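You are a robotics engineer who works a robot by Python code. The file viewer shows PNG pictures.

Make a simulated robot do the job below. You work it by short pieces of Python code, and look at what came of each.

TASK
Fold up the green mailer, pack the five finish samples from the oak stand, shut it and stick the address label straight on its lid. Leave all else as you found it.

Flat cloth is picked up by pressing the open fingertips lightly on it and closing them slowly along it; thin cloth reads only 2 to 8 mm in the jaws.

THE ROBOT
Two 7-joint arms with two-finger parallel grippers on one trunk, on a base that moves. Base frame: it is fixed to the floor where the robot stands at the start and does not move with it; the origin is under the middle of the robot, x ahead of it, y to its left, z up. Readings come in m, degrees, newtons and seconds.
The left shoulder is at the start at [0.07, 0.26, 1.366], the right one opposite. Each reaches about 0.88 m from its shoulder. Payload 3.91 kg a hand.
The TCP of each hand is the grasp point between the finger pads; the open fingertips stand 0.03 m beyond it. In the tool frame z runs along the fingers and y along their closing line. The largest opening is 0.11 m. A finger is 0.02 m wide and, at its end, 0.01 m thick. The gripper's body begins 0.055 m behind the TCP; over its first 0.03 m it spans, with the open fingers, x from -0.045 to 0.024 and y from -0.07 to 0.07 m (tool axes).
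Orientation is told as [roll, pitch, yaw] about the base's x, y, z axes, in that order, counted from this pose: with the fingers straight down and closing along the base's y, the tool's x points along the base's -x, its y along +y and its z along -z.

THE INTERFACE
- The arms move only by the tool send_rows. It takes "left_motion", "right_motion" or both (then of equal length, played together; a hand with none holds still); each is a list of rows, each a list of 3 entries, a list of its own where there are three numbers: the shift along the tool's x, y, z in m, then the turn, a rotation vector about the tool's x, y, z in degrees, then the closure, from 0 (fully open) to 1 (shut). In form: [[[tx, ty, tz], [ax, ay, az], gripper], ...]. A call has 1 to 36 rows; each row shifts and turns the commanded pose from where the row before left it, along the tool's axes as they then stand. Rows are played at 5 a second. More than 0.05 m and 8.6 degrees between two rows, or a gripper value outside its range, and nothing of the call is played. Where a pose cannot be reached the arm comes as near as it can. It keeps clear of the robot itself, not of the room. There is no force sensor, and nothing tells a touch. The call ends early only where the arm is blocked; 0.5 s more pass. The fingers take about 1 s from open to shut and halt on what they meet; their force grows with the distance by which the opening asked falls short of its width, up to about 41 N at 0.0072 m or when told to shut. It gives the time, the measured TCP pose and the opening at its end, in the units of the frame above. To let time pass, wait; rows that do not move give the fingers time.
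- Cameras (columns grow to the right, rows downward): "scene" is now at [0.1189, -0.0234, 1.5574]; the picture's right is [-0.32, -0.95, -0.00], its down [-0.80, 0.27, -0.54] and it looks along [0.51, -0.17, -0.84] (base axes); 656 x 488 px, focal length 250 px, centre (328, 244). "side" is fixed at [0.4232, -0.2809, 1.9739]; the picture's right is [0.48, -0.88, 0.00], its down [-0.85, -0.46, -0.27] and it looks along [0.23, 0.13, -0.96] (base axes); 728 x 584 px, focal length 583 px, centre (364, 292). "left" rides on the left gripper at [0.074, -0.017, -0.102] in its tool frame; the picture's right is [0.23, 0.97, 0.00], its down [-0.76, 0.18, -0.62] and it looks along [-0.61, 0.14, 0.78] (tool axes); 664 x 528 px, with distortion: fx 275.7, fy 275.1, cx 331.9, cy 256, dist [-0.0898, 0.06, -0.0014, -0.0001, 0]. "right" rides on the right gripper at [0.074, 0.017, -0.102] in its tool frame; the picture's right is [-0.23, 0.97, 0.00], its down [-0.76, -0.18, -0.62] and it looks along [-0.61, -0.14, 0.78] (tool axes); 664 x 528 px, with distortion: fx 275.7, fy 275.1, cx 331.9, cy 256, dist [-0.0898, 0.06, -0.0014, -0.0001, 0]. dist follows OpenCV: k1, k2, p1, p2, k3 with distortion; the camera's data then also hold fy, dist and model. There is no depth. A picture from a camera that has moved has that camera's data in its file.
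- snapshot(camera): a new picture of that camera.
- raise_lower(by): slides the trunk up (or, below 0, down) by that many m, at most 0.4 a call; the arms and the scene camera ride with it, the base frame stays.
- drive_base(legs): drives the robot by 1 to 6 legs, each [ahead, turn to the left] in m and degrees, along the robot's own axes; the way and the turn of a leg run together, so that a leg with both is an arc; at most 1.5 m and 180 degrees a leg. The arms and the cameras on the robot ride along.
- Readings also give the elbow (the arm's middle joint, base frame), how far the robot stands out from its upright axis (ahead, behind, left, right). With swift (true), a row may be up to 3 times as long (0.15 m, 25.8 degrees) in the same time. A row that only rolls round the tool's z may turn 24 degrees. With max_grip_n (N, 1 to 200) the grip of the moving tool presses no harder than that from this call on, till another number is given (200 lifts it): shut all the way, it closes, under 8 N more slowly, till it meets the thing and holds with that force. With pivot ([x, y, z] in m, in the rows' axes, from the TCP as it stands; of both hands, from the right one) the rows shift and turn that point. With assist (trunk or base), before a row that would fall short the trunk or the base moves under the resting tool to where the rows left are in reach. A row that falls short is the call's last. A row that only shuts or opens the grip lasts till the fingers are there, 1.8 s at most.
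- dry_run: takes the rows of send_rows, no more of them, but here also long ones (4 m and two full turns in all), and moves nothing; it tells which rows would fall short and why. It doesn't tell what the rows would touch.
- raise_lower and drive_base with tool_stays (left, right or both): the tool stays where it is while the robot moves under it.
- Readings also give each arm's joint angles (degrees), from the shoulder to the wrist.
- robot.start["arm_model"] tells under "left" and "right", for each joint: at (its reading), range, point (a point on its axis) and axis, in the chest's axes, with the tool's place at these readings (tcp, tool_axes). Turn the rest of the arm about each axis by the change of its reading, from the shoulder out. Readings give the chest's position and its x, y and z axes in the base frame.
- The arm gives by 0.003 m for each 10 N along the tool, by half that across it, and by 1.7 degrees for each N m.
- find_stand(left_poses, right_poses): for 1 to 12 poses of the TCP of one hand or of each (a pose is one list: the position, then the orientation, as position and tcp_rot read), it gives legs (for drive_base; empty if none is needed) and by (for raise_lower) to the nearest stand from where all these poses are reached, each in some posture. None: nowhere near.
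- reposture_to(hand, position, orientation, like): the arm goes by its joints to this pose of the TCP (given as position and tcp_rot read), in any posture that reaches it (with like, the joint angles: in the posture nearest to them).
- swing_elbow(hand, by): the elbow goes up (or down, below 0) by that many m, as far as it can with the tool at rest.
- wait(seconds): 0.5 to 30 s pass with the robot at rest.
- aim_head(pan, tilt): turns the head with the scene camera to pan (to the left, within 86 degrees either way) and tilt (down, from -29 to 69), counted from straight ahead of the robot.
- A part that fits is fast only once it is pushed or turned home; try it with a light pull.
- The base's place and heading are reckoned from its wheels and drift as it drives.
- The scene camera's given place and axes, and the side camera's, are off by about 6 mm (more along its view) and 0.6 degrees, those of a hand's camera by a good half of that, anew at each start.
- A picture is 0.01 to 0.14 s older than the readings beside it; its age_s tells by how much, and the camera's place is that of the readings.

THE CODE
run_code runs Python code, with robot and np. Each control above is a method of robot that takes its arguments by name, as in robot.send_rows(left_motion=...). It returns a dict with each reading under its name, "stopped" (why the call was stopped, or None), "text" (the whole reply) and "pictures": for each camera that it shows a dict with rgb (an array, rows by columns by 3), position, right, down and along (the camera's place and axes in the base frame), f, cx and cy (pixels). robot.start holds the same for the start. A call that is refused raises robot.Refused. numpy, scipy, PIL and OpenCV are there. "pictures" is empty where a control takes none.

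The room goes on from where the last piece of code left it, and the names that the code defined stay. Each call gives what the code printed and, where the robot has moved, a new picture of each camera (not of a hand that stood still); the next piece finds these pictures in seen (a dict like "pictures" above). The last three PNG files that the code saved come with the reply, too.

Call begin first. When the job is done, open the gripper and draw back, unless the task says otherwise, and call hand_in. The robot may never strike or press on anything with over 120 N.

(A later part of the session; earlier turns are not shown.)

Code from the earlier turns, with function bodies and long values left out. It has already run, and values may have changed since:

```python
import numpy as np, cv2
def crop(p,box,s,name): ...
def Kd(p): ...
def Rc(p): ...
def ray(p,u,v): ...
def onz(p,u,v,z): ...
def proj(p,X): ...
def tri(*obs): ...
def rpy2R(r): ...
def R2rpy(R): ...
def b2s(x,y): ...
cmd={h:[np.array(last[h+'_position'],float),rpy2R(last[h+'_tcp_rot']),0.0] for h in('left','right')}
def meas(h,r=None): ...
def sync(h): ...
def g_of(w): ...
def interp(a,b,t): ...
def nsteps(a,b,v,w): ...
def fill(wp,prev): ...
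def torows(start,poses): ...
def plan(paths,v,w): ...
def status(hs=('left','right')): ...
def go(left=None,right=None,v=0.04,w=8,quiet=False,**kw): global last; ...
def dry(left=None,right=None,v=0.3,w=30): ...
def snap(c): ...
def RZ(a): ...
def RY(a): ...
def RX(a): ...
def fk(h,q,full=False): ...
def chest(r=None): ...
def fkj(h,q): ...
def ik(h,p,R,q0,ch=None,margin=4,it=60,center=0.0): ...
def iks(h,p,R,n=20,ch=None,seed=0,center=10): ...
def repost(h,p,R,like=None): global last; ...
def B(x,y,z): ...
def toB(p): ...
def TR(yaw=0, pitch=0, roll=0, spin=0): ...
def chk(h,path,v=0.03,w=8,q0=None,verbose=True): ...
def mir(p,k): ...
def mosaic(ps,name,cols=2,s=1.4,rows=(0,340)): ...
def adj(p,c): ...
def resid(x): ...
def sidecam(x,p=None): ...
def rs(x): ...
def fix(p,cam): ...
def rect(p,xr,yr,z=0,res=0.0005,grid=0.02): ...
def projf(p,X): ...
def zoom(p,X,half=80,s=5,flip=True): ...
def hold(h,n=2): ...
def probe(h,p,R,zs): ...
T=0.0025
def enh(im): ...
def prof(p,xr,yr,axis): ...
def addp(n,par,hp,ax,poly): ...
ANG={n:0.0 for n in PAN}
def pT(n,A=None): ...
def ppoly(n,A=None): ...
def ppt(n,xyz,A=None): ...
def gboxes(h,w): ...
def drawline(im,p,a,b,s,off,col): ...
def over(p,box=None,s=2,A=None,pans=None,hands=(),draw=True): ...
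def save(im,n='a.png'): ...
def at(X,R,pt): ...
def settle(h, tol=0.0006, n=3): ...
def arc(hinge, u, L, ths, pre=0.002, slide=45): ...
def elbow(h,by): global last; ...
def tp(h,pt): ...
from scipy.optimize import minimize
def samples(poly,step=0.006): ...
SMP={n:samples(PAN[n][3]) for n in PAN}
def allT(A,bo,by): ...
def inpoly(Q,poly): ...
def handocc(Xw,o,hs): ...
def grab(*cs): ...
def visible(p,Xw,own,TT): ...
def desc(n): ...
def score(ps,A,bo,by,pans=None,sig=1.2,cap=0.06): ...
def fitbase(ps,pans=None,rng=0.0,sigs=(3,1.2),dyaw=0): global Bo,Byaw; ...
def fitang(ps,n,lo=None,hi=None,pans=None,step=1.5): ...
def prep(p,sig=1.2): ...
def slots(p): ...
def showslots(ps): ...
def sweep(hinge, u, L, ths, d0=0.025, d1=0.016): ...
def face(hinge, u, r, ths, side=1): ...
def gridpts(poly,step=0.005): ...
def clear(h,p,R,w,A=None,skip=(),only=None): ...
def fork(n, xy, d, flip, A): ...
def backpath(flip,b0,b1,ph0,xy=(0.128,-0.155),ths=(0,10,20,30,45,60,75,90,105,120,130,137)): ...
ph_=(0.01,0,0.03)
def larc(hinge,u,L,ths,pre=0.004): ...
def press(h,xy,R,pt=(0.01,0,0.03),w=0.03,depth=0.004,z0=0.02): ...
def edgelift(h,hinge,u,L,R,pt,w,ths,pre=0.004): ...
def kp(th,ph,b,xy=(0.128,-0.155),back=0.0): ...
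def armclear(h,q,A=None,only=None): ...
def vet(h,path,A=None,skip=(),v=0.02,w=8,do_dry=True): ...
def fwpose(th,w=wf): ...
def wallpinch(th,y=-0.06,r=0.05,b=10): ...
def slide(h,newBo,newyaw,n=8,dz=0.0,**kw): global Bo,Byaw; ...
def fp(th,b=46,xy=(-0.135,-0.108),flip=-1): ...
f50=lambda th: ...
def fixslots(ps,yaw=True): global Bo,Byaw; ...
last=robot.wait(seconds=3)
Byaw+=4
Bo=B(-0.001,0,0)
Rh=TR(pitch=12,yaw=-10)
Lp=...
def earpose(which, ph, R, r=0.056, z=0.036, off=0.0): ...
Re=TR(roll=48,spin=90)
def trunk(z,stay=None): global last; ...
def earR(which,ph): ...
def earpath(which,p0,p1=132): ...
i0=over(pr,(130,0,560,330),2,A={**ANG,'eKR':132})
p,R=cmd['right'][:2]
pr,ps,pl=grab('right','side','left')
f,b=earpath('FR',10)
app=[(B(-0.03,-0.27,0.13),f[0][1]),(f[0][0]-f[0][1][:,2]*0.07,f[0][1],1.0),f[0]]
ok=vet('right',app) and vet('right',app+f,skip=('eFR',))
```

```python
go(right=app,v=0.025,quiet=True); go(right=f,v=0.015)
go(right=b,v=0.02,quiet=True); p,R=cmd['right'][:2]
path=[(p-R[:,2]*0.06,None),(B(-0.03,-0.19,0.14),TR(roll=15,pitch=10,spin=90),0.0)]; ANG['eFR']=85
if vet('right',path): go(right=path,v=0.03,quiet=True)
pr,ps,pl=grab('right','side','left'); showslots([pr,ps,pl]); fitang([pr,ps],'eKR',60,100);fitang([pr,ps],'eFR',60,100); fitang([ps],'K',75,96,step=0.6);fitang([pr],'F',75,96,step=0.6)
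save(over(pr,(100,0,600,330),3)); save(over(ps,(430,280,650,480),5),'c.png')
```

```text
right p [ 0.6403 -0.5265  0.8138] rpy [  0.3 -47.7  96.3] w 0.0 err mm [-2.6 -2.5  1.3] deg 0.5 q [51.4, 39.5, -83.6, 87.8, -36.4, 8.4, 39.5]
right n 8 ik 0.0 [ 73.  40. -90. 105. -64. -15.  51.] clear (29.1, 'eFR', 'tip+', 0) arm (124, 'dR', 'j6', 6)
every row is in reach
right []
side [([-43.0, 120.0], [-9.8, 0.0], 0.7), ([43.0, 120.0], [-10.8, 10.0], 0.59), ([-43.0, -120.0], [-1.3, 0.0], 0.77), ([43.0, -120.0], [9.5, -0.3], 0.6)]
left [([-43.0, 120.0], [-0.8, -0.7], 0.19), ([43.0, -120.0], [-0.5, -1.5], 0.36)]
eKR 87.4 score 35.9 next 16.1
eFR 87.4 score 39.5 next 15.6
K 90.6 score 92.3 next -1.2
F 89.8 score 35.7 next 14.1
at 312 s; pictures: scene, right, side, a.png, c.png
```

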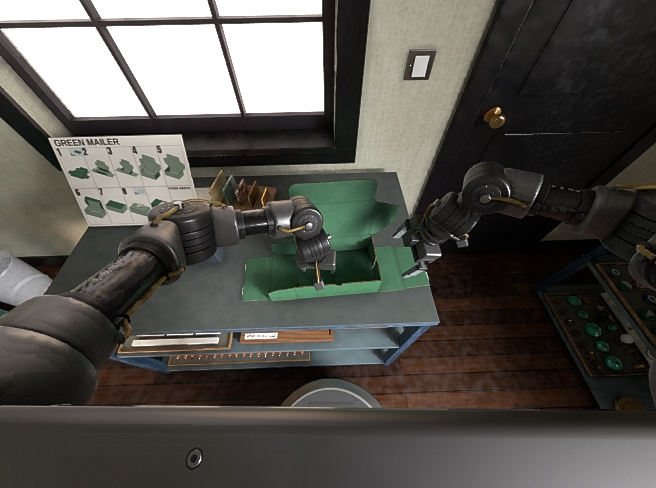

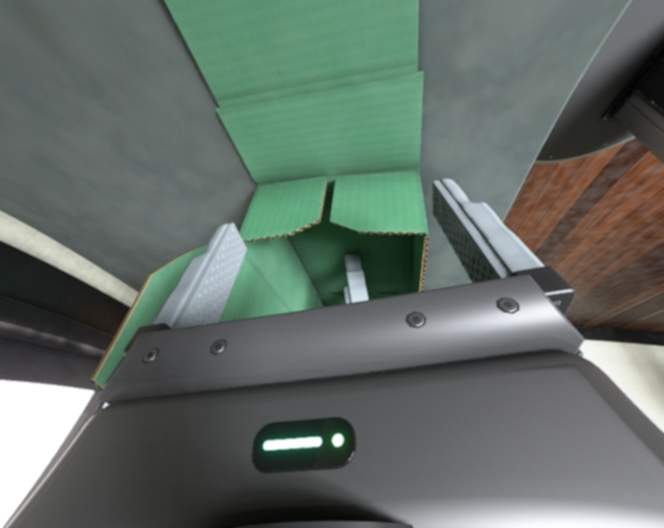

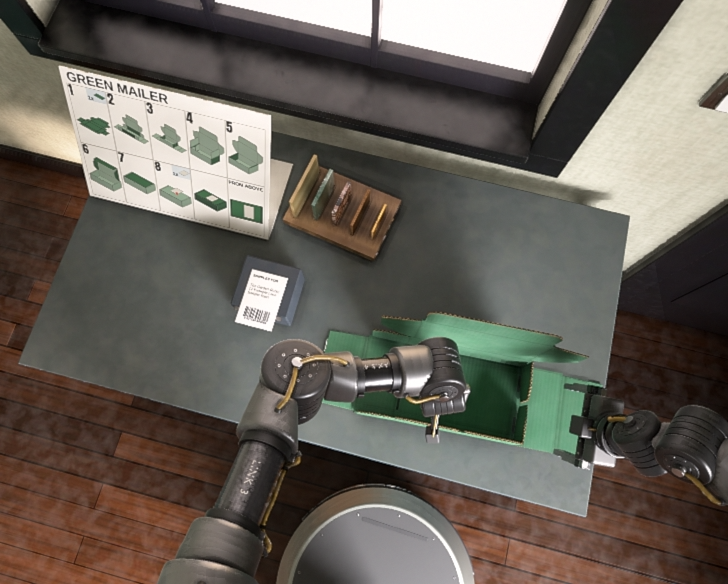

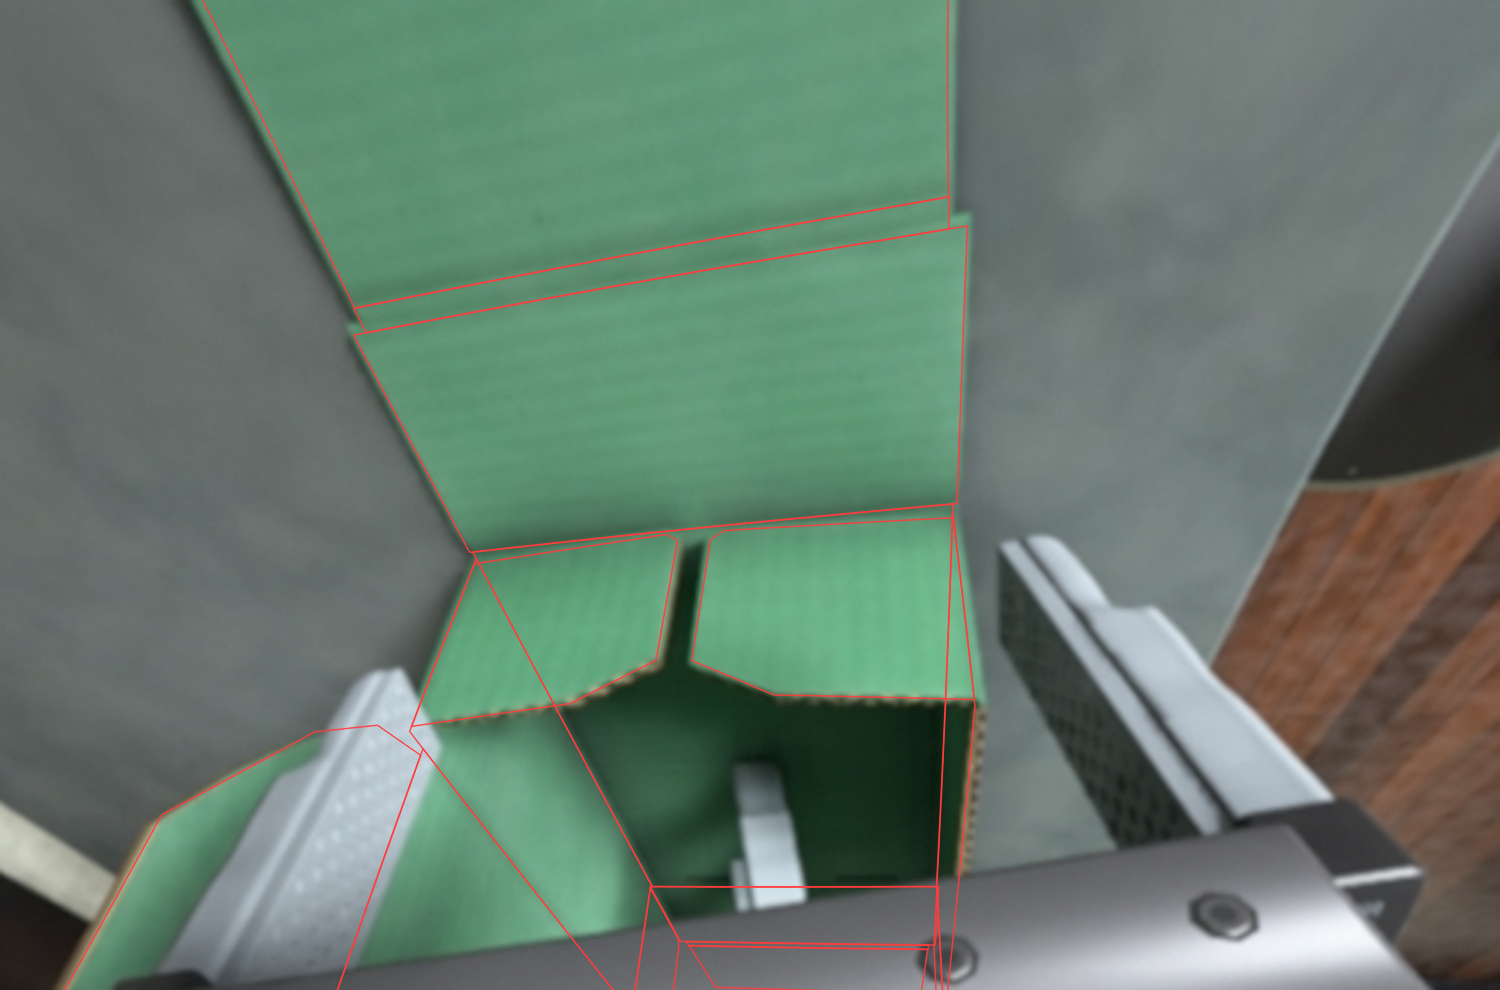

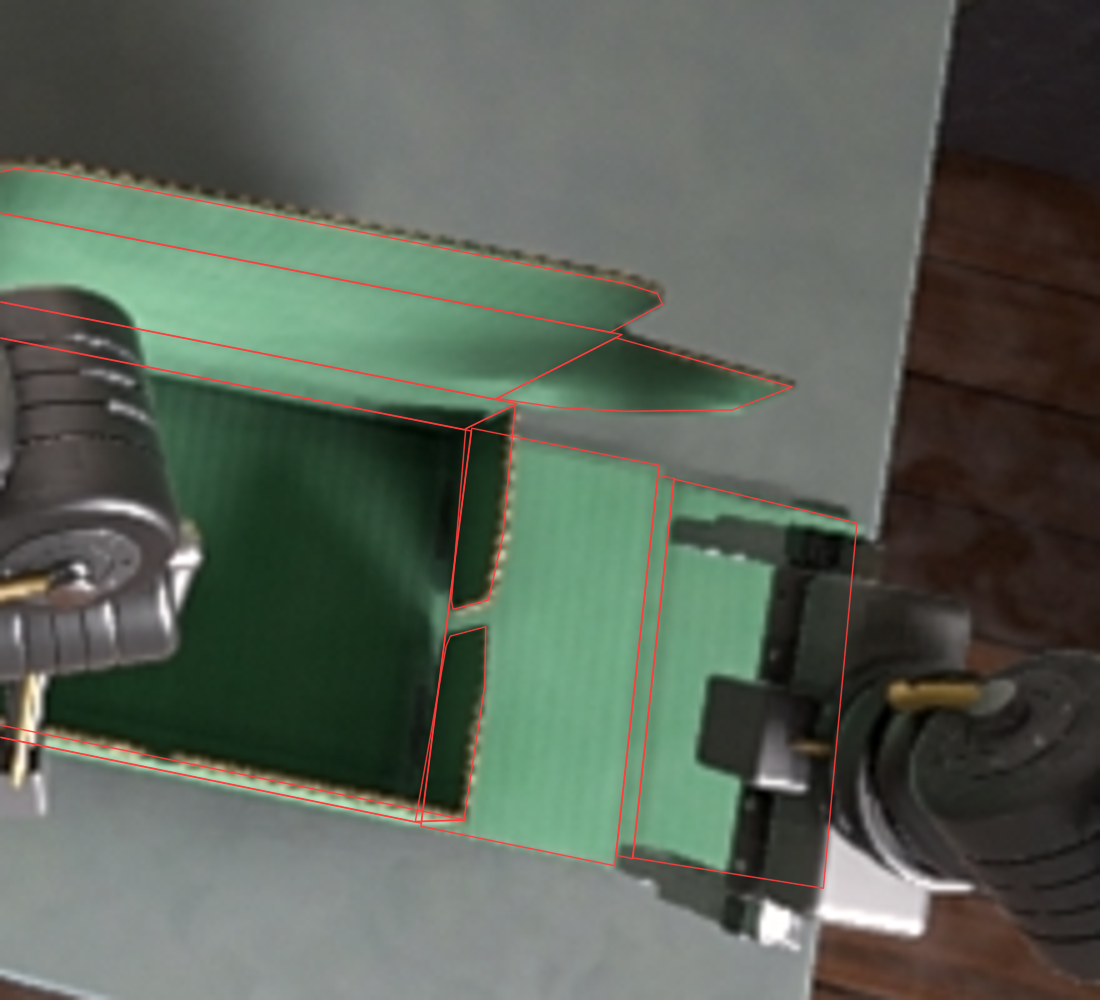

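```python
ANG.update(eKR=87,eFR=87,K=90.3,F=89.5)
trunk(1.33,'left')
Ra=TR(roll=5); wa=0.08; pa_=(0,-wa/2,0.03)
Rp=[(B(-0.01,-0.25,0.13),TR(roll=12,spin=45),g_of(wa)),(at(B(0,-0.297,0.05),Ra,pa_),Ra)]
ok=vet('right',Rp)
full=Rp+[(at(B(*q),Ra,pa_),Ra) for q in larc((0,-0.2087,0),(0,-1,0),0.0803,range(0,46,15))]
vet('right',full,skip=('iR','rR','oR','table'))
if ok:
    go(right=Rp,v=0.03); pr=grab('right'); fitbase([pr],pans=['oR','rR','iR'],sigs=(1.5,1)); save(over(pr,(100,0,600,330),3))
```

```text
None [0.1357, -0.4834, 1.3295]
right n 13 ik 0.0 [ 67.  32. -93.  73. -66. -10. 123.] clear (39.4, 'dR', 'fing-', 0) arm (74, 'dR', 'j6', 12)
every row is in reach
right n 19 ik 0.0 [ 66.  29. -91.  74. -68. -12. 127.] clear (39.3, 'dR', 'wrist', 18) arm (50, 'dR', 'j6', 15)
every row is in reach
right p [ 0.721  -0.649   0.8448] rpy [ 4.7  0.1 16.3] w 0.08 err mm [ 0.9 -1.1  1.1] deg 0.3 q [63.1, 31.5, -84.8, 71.4, -71.1, -14.3, 119.8]
base moved mm [-0.3 -0.7] deg 0.06 -> [ 0.6475 -0.3993  0.7603] 16.27
at 316 s; pictures: scene, right, side, a.png
```

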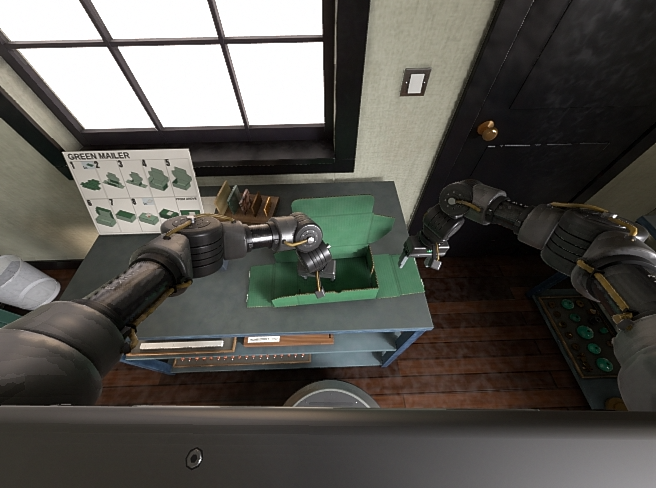

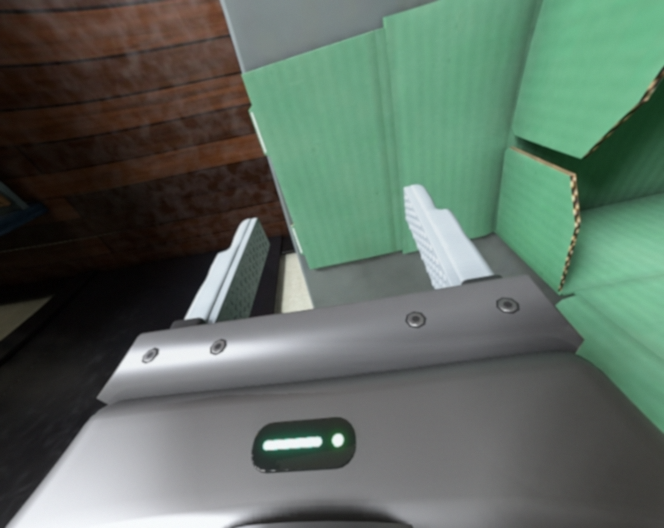

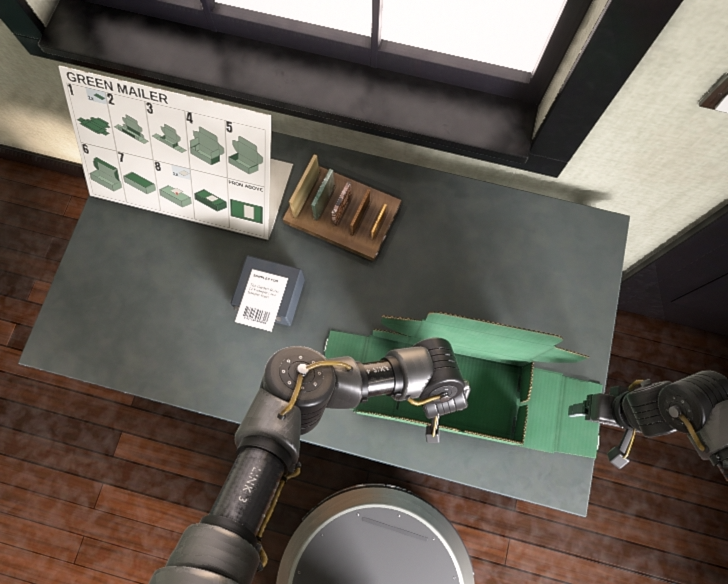

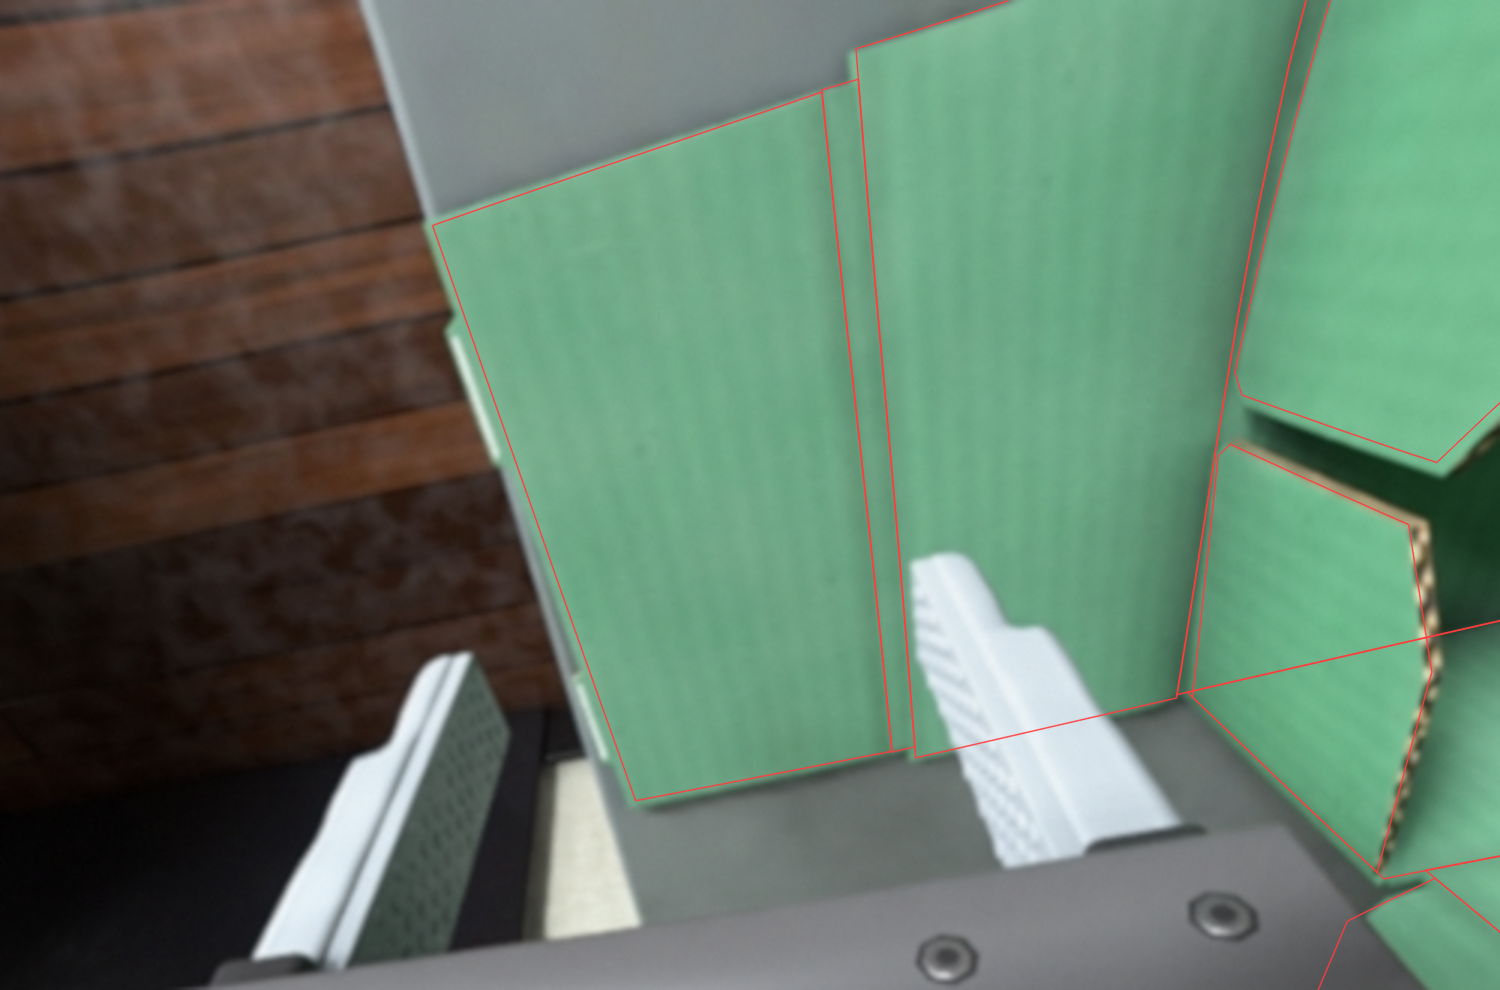

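```python
go(right=[(cmd['right'][0]+[0,0,0.02],None)],quiet=True)
go(left=[(cmd['left'][0]+RZ(Byaw)@np.array([0,-0.024,-0.001]),None)],v=0.006)
go(left=[(cmd['left'][0]+RZ(Byaw)@np.array([0,0.002,0.0]),None)],v=0.006,quiet=True)
Bo=B(0,-0.016,0)
pr,pl,ps=grab('right','left','side'); fitbase([pr],pans=['oR','rR','iR'],rng=0.006,sigs=(2,1)); showslots([pl,ps]); save(over(pr,(100,0,600,330),3))
TABR=[np.array([0.6689,-0.3903,0.7603])+RZ(12.045)@np.array(v) for v in([-0.192,-0.298,0],[0.464,-0.285,0])]
print([toB(x) for x in TABR], tp('left',ph_))
```

```text
left p [ 0.6441 -0.3695  0.7941] rpy [ -0.1 -12.1   5.9] w 0.0797 err mm [ 1.6 -1.2  4.9] deg 0.4 q [60.1, 1.2, -96.9, 63.5, -61.1, -33.0, 141.3]
base moved mm [0.3 8.6] deg 0.07 -> [ 0.6499 -0.4063  0.7603] 16.35
left [([-43.0, 120.0], [1.5, -2.2], 0.2), ([43.0, -120.0], [-0.5, 0.0], 0.39)]
side [([-43.0, 120.0], [-6.8, -1.0], 0.75), ([43.0, 120.0], [-10.8, -10.0], 0.84), ([-43.0, -120.0], [-3.5, -0.8], 0.76), ([43.0, -120.0], [3.5, -1.8], 0.53)]
[array([-0.1911, -0.2728,  0.    ]), array([ 0.4641, -0.309 ,  0.    ])] [0.0014 0.0376 0.0024]
at 319 s; pictures: scene, right, left, side, a.png
```

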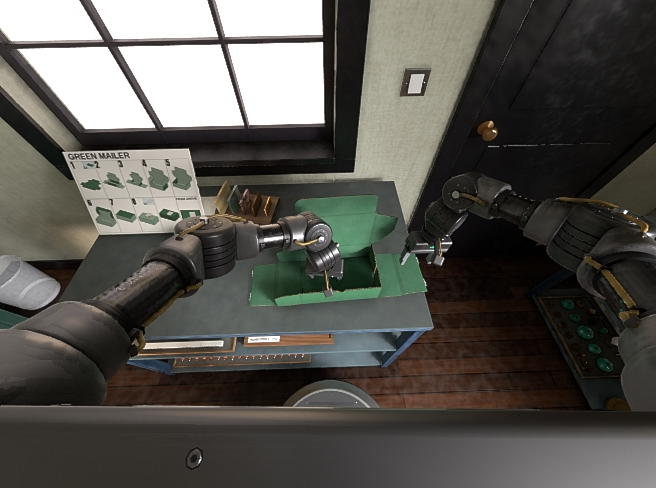

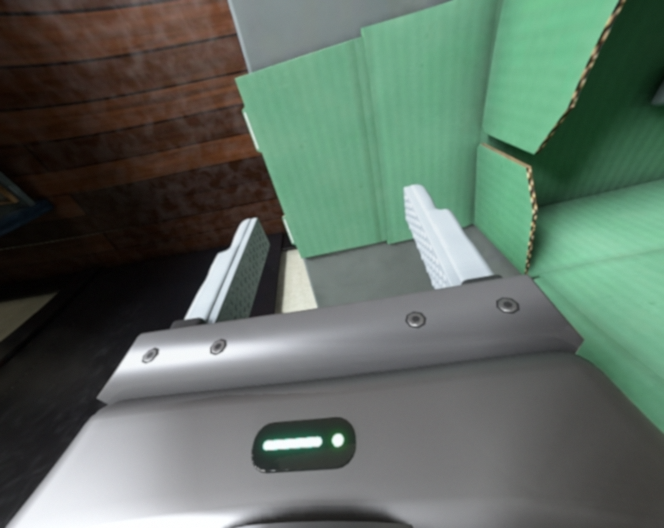

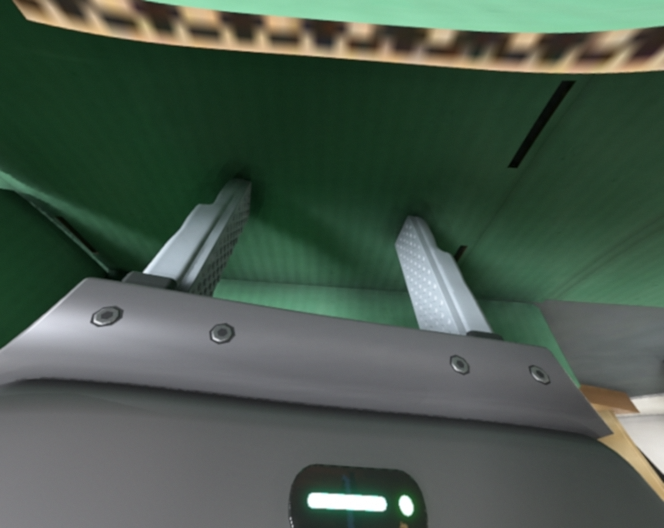

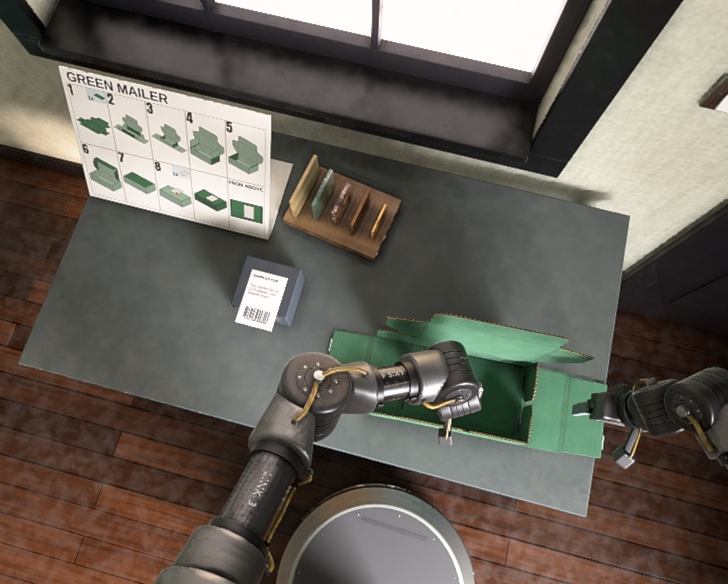

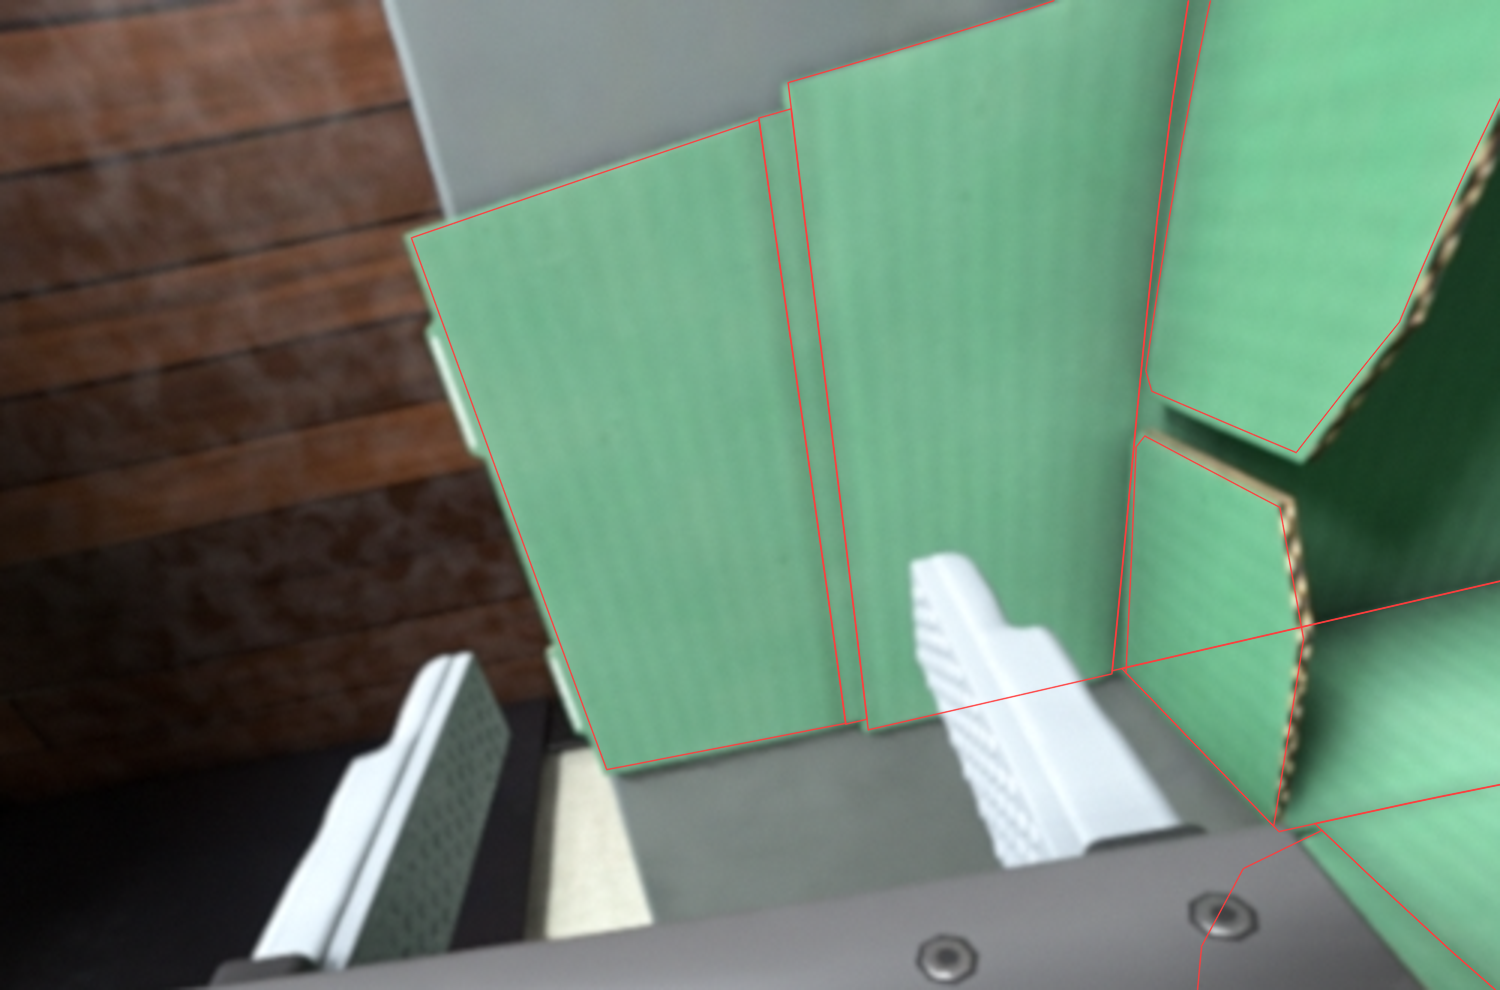

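```python
print(toB(onz(pr,250,71.5,Bo[2])),toB(onz(pr,304,260,Bo[2])),toB(onz(pr,100+405/3,235/3,Bo[2]+T)),toB(onz(pr,100+608/3,776/3,Bo[2]+T)))
def sideA(S_,al,ga): return {**ANG,'o'+S_:al,'r'+S_:ga/2,'i'+S_:ga/2}
def sR(S_,roll): return TR(roll=roll if S_=='R' else -roll)
def innerpose(S_,al,ga,roll,w,d=0.012,r=None,X=0.0,off=0.0):
    # outer finger's pad on the inner wall's outer face: at its free edge (d above the tip), or with the tip at radius r
    g=1 if S_=='L' else -1; R=sR(S_,roll); Rp,t=allT(sideA(S_,al,ga),Bo,Byaw)['i'+S_]
    if r is None and al+ga>90-roll: r=0.0772-d
    Xc=Rp@np.array([X,g*(0.2121+(0.0772 if r is None else r)),-off])+t
    return at(Xc,R,(0,g*w/2,0.03-(d if r is None else 0))),R,g_of(w)
inw=RZ(Byaw)@np.array([0,1.,0])
p0,R_,g_=innerpose('R',0,0,12,0.09,d=0.009)
app=[(p0-inw*0.012+[0,0,0.03],R_,g_),(p0-inw*0.010,R_),(p0+inw*0.0012,R_)]
sw=[innerpose('R',0,ga,12,0.09,d=0.009) for ga in(4,9,15,22,30,40,50)]; sw=[(p+inw*0.001,R,g) for p,R,g in sw]
vet('right',app+sw,skip=('iR','table'))
```

```text
[-0.0764 -0.2794  0.    ] [ 0.0808 -0.2886  0.    ] [-0.0752 -0.2896  0.0025] [ 0.077  -0.2888  0.0025]
right n 13 ik 0.0 [ 64.  32. -86.  74. -67.  -8. 121.] clear (7.7, 'oR', 'tip+', 5) arm (67, 'dR', 'j6', 5)
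every row is in reach
at 319 s; pictures: scene, side
```

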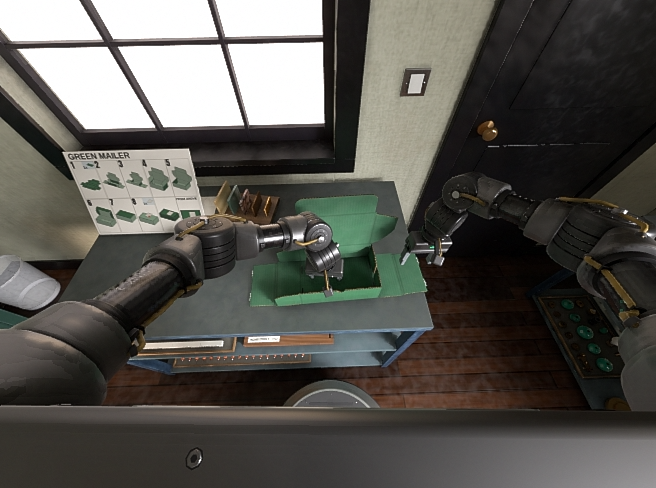

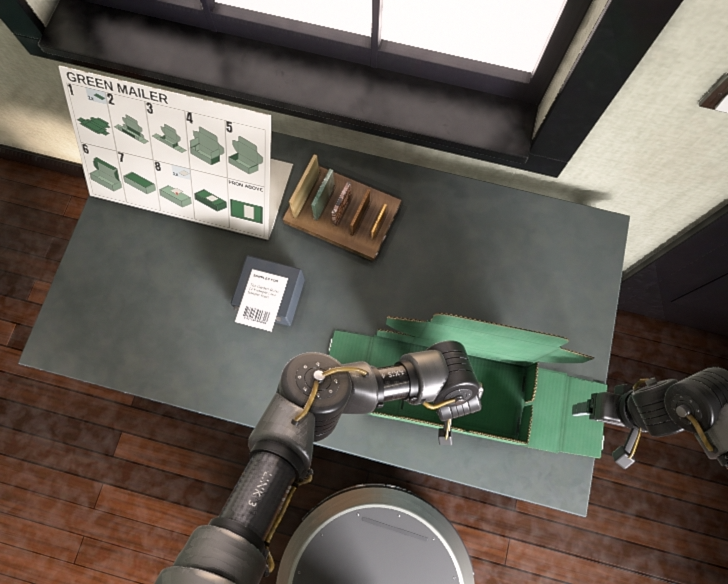

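```python
go(right=app[:2],v=0.02,quiet=True); go(right=app[2:],v=0.004)
go(right=sw,v=0.01)
pr=grab('right'); ANG.update(sideA('R',0,50))
def fitside(ps,S_,ar,gr,step=3):
    pans=['o'+S_,'r'+S_,'i'+S_]; best=max((score(ps,sideA(S_,a,g),Bo,Byaw,pans,2.0),a,g) for a in np.arange(ar[0],ar[1]+.1,step) for g in np.arange(gr[0],gr[1]+.1,step))
    x=minimize(lambda x:-score(ps,sideA(S_,*x),Bo,Byaw,pans,1.0),best[1:],method='Nelder-Mead',options=dict(initial_simplex=np.array(best[1:])+np.array([[0,0],[2,0],[0,2]]),xatol=.2,fatol=.1))
    ANG.update(sideA(S_,*x.x)); print('side',S_,'alpha,gamma',np.round(x.x,1),'score',round(-x.fun,1)); return x.x
fitside([pr],'R',(0,24),(0,60)); save(over(pr,(100,0,600,330),3))
```

```text
right p [ 0.7194 -0.6463  0.7912] rpy [11.4  0.1 16.4] w 0.0899 err mm [-0.4 -1.6  1. ] deg 0.6 q [57.5, 29.6, -83.6, 60.1, -62.8, -7.9, 108.4]
right p [ 0.7122 -0.6195  0.8539] rpy [11.3  0.2 16.4] w 0.0898 err mm [ 0.  -0.8  1.2] deg 0.7 q [61.8, 31.5, -81.5, 72.8, -70.2, -10.8, 119.6]
side R alpha,gamma [ 7.7 38.9] score 26.2
at 324 s; pictures: scene, right, side, a.png
```

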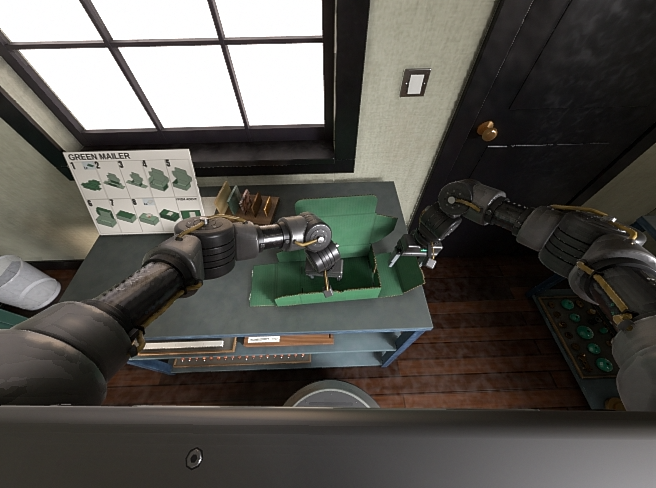

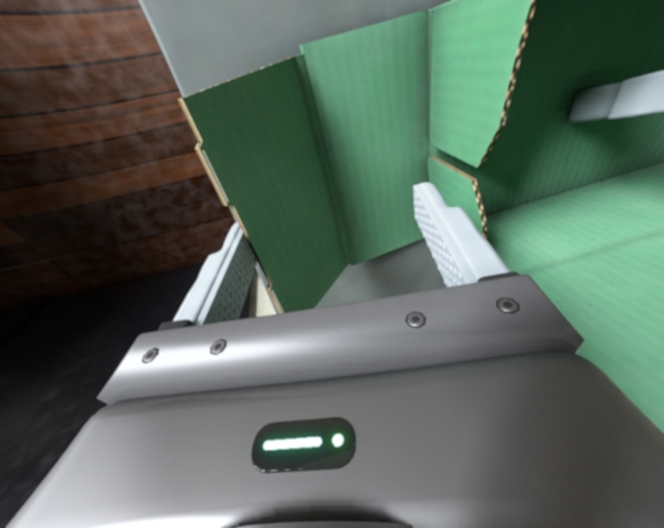

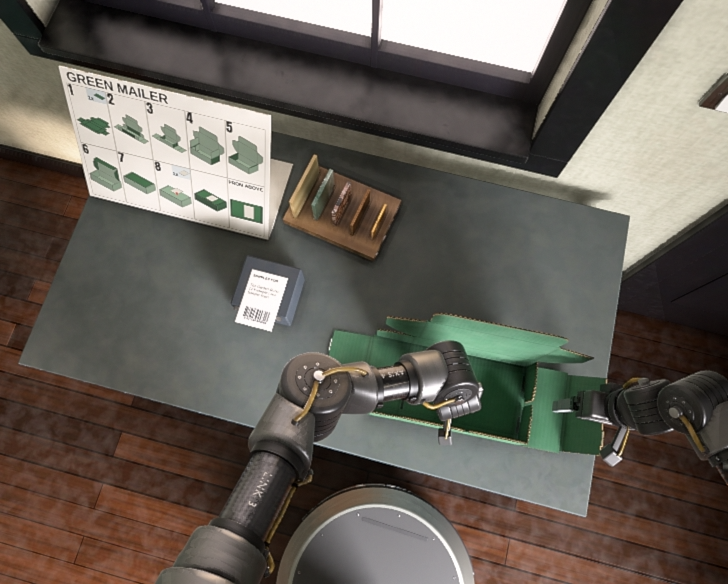

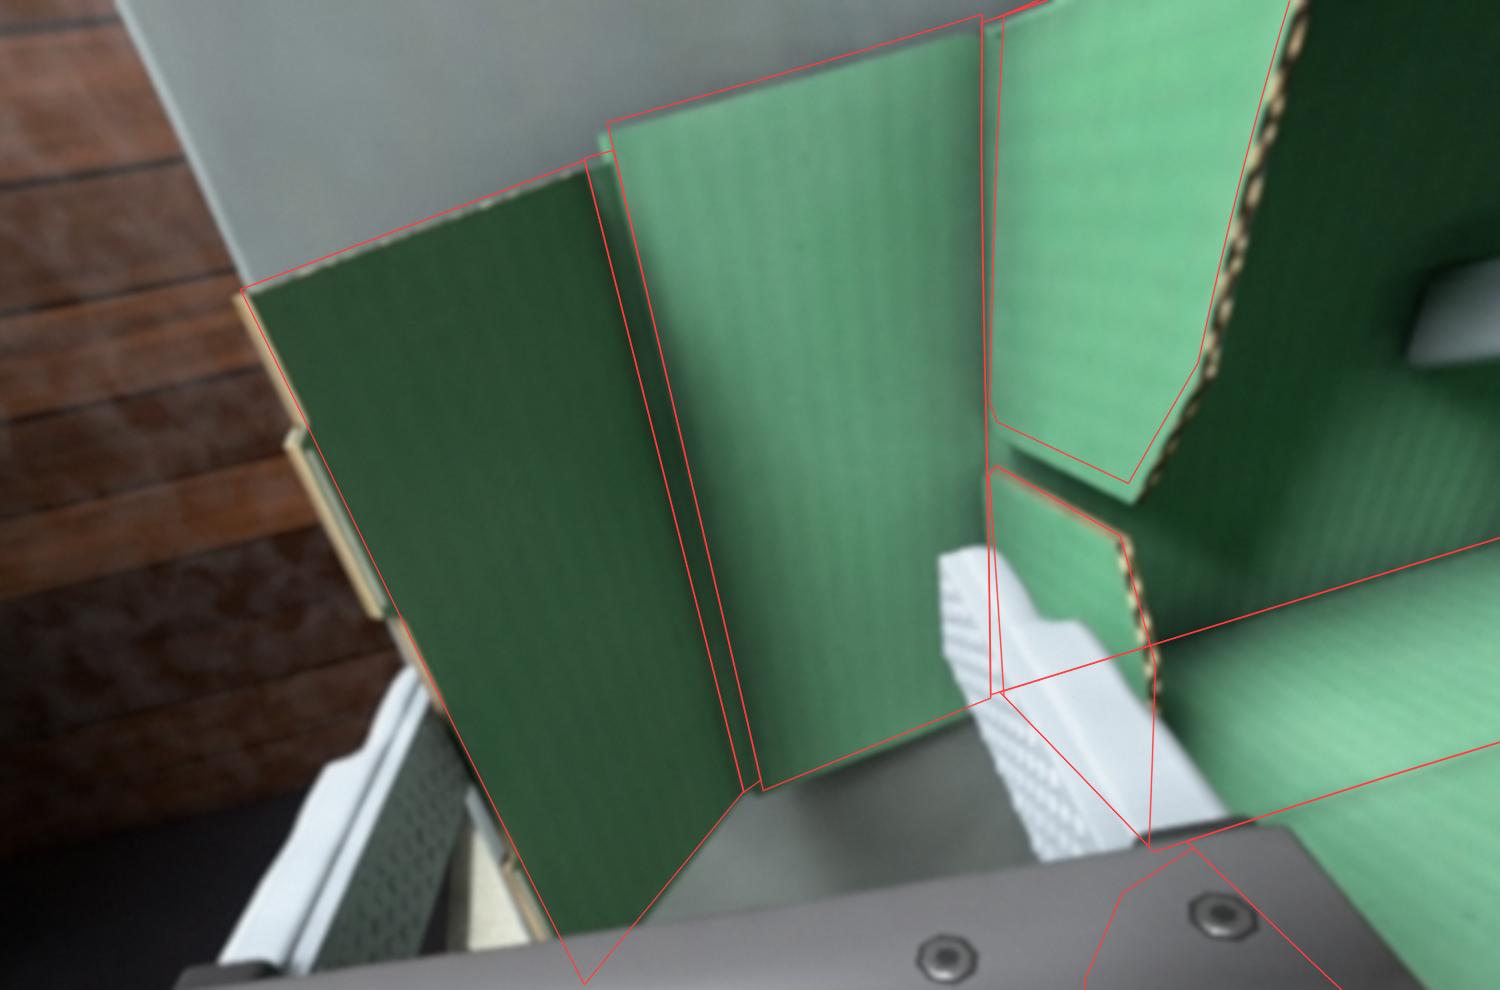

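```python
spec=[(60,0.07),(70,0.055),(80,0.04),(90,0.03),(100,0.028),(110,0.026),(120,0.024),(130,0.022)]
sw=[innerpose('R',1,ga,14,w,d=0.012) for ga,w in spec]
print([clear('right',p,R,w,sideA('R',1,ga),skip=('iR',))[0] for (p,R,g),(ga,w) in zip(sw,spec)])
go(right=sw,v=0.009)
pr=grab('right'); fitside([pr],'R',(0,24),(90,140)); i0=over(pr,(130,0,560,330),2)
go(right=[innerpose('R',1,ga,14,w,d=0.012) for ga,w in((118,0.025),(105,0.028),(90,0.035),(75,0.05),(60,0.06))],v=0.012,quiet=True)
go(right=[(cmd['right'][0]-inw*0.008+[0,0,0.03],None)],v=0.012,quiet=True)
pr,pl=grab('right','left'); showslots([pl]); fitside([pr],'R',(0,24),(40,100)); save(np.hstack([i0,over(pr,(130,0,560,330),2)]))
```

```text
[(41.1, 'dR', 'wrist'), (39.8, 'dR', 'wrist'), (38.4, 'dR', 'block'), (35.8, 'dR', 'block'), (34.2, 'dR', 'block'), (27.9, 'eFR', 'tip+'), (17.9, 'eFR', 'tip+'), (8.4, 'eFR', 'tip+')]
right p [ 0.6962 -0.5632  0.8507] rpy [13.6  0.4 16.3] w 0.0226 err mm [ 0.5 -0.7 -0.2] deg 0.6 q [60.6, 26.3, -80.1, 73.1, -70.2, -12.2, 123.9]
side R alpha,gamma [ -6.5 107.3] score 52.5
left [([-43.0, 120.0], [2.0, -1.7], 0.19), ([43.0, -120.0], [-0.3, 0.8], 0.39)]
side R alpha,gamma [ 6.6 69.4] score 81.4
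at 330 s; pictures: scene, right, side, a.png
```

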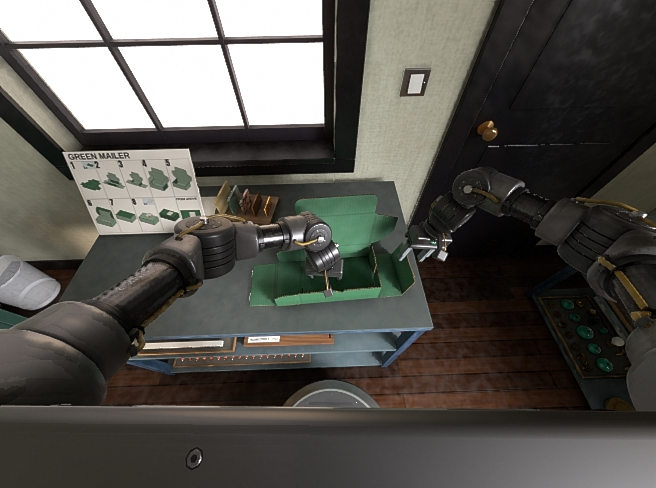

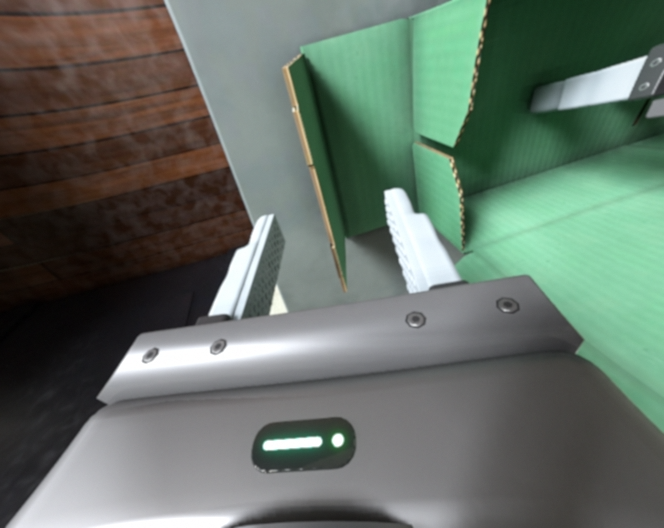

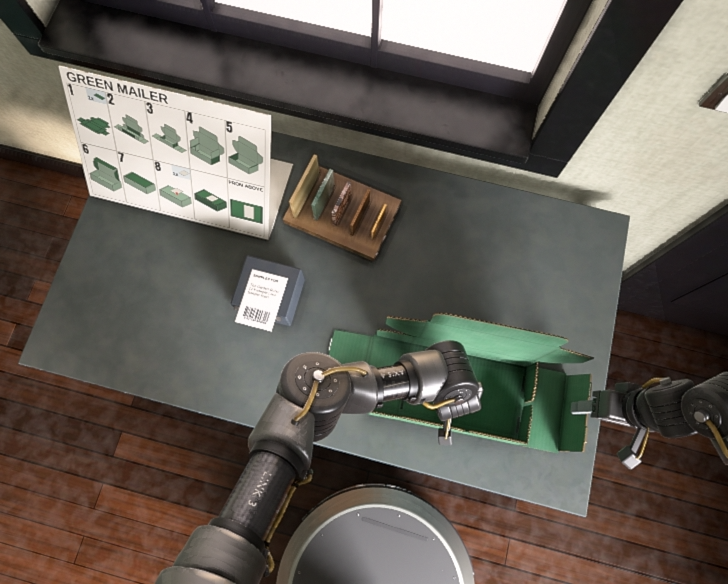

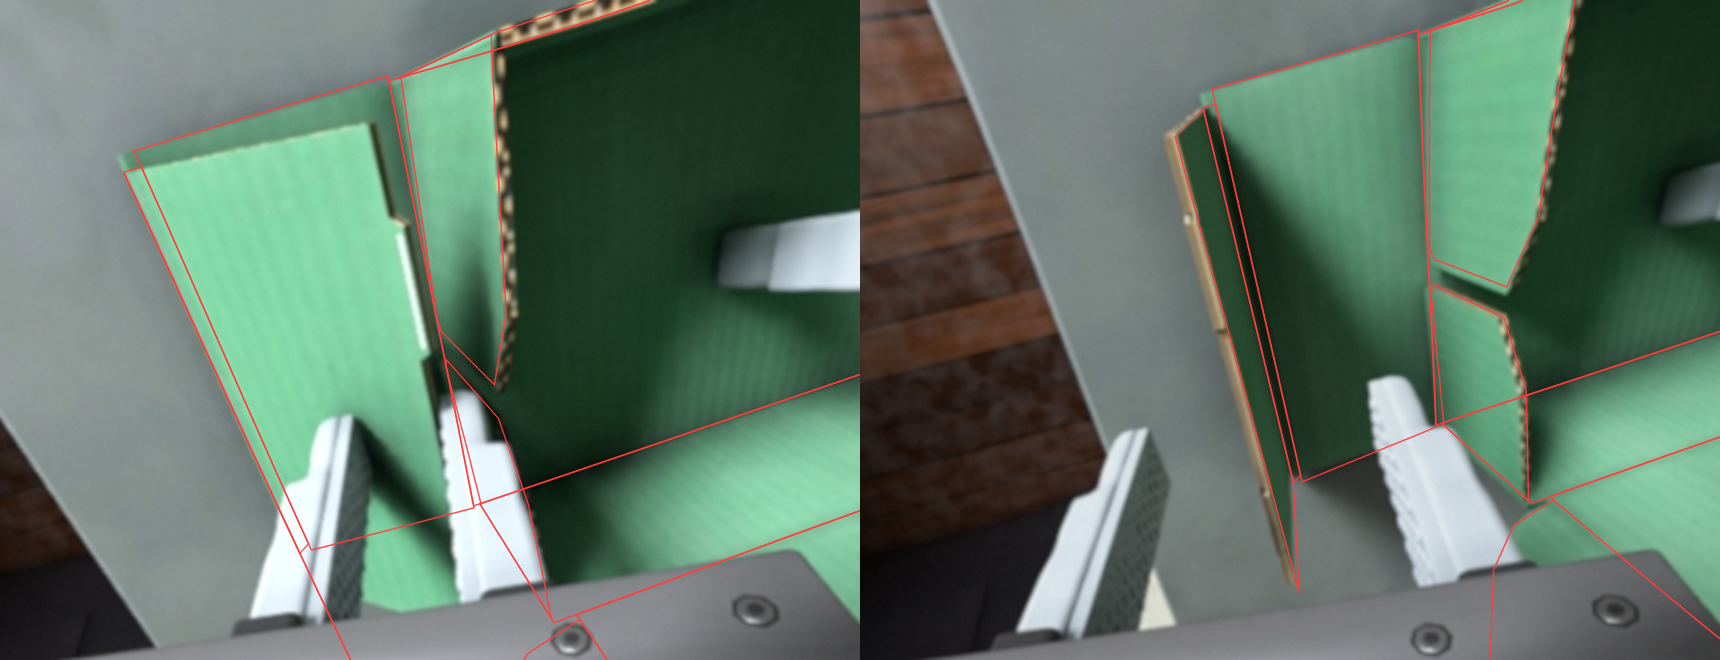

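```python
def score(ps,A,bo,by,pans=None,sig=1.0,cap=0.2):
    TT=allT(A,bo,by); keys=list(TT); pans=pans or keys
    Xw=np.vstack([SMP[n][0]@TT[n][0].T+TT[n][1] for n in pans]); Tw=np.vstack([SMP[n][1]@TT[n][0].T for n in pans]); own=np.concatenate([np.full(len(SMP[n][0]),keys.index(n)) for n in pans]); tot=0
    Nw=np.array([TT[k][0][:,2] for k in keys])[own]; wt0=np.array([0.3 if k[0]=='r' else 1.0 for k in keys])[own]
    for p in ps:
        prep(p,sig); uv=projf(p,Xw); d=projf(p,Xw+Tw*0.001)-uv; d/=np.linalg.norm(d,axis=1)[:,None]+1e-9; H,Wd=p['rgb'].shape[:2]
        Vw=Xw-p['position']; cs=np.abs((Vw*Nw).sum(1))/np.linalg.norm(Vw,axis=1); wt=wt0*(0.35+0.65*np.minimum(1,cs/0.2))
        ok=(uv[:,0]>2)&(uv[:,1]>2)&(uv[:,0]<Wd-3)&(uv[:,1]<H-3)&(Vw@p['_R'][:,2]>0.02)
        if not ok.any(): continue
        ok[ok]=visible(p,Xw[ok],own[ok],TT)
        if not ok.any(): continue
        m=uv[ok].astype(np.float32)[None]; gx=cv2.remap(p['_gx'],m[...,0],m[...,1],cv2.INTER_LINEAR)[0];gy=cv2.remap(p['_gy'],m[...,0],m[...,1],cv2.INTER_LINEAR)[0]; d=d[ok]
        gn=np.linalg.norm(-gx*d[:,1:2]+gy*d[:,0:1],axis=1); gt=np.linalg.norm(gx*d[:,0:1]+gy*d[:,1:2],axis=1)
        tot+=np.sum(wt[ok]*(np.tanh(np.maximum(gn-1.5*gt,0)/cap)-0.12))
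    return tot
go(left=[(cmd['left'][0]+[0,0,0.016],None)],quiet=True)
Rh=TR(pitch=12,yaw=-6); press('left',(0.003,0.072),Rh,w=0.06,depth=0.005,z0=0.012)
ANG.update(sideA('R',5,70))
spec=[(5,70,0.010),(5,70,0),(7,82,0),(10,92,0),(18,96,0),(28,98,0),(38,99,0),(48,100,0),(58,100,0),(68,100,0),(78,98,0),(87,96,0)]
def ro(al): return 30 if al<40 else 30-(al-40)*0.2
sw=[innerpose('R',al,ga,ro(al),0.062,r=0.028,off=off) for al,ga,off in spec]
for (p,R,g),(al,ga,off) in zip(sw,spec): print(al,ga,[c for c in clear('right',p,R,0.062,sideA('R',al,ga),skip=(('iR','tip-'),))[:3]])
app=[(sw[0][0]-sw[0][1][:,2]*0.07,sw[0][1],sw[0][2]),sw[0]]
vet('right',app); vet('right',app+sw,skip=('iR','rR','oR'))
```

```text
press left [0.0033 0.0701 0.0026]
5 70 [(17.1, 'iR', 'fing-'), (28.9, 'rR', 'tip-'), (32.1, 'table', 'tip-')]
5 70 [(7.3, 'iR', 'fing-'), (26.1, 'rR', 'tip-'), (30.7, 'eFR', 'tip+')]
7 82 [(13.1, 'iR', 'fing-'), (24.1, 'rR', 'tip-'), (25.4, 'eFR', 'tip+')]
10 92 [(18.1, 'iR', 'fing-'), (22.1, 'eFR', 'tip+'), (22.1, 'rR', 'tip-')]
18 96 [(20.5, 'iR', 'fing+'), (20.5, 'iR', 'tip+'), (20.5, 'rR', 'tip-')]
28 98 [(15.6, 'iR', 'tip+'), (17.5, 'iR', 'fing+'), (19.1, 'rR', 'tip-')]
38 99 [(12.8, 'iR', 'tip+'), (18.3, 'rR', 'tip-'), (21.0, 'iR', 'fing+')]
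48 100 [(11.9, 'iR', 'tip+'), (17.9, 'rR', 'tip-'), (23.2, 'oR', 'tip-')]
58 100 [(13.0, 'iR', 'tip+'), (17.8, 'rR', 'tip-'), (22.8, 'oR', 'tip-')]
68 100 [(17.4, 'iR', 'tip+'), (17.4, 'rR', 'tip-'), (17.9, 'eFR', 'tip-')]
78 98 [(16.7, 'rR', 'tip-'), (17.8, 'eFR', 'tip-'), (18.0, 'eKR', 'tip-')]
87 96 [(15.9, 'rR', 'tip-'), (18.8, 'iR', 'fing-'), (19.0, 'rR', 'fing-')]
right n 6 ik 0.0 [ 59.  34. -83.  65. -59.  10. 109.] clear (10.1, 'iR', 'tip-', 5) arm (90, 'dR', 'j6', 5)
every row is in reach
right n 18 ik 0.0 [ 65.  22. -85.  78. -65.  -7. 134.] clear (17.8, 'eFR', 'tip-', 16) arm (23, 'tuck', 'j6', 17)
every row is in reach
at 333 s; pictures: scene, left, side
```

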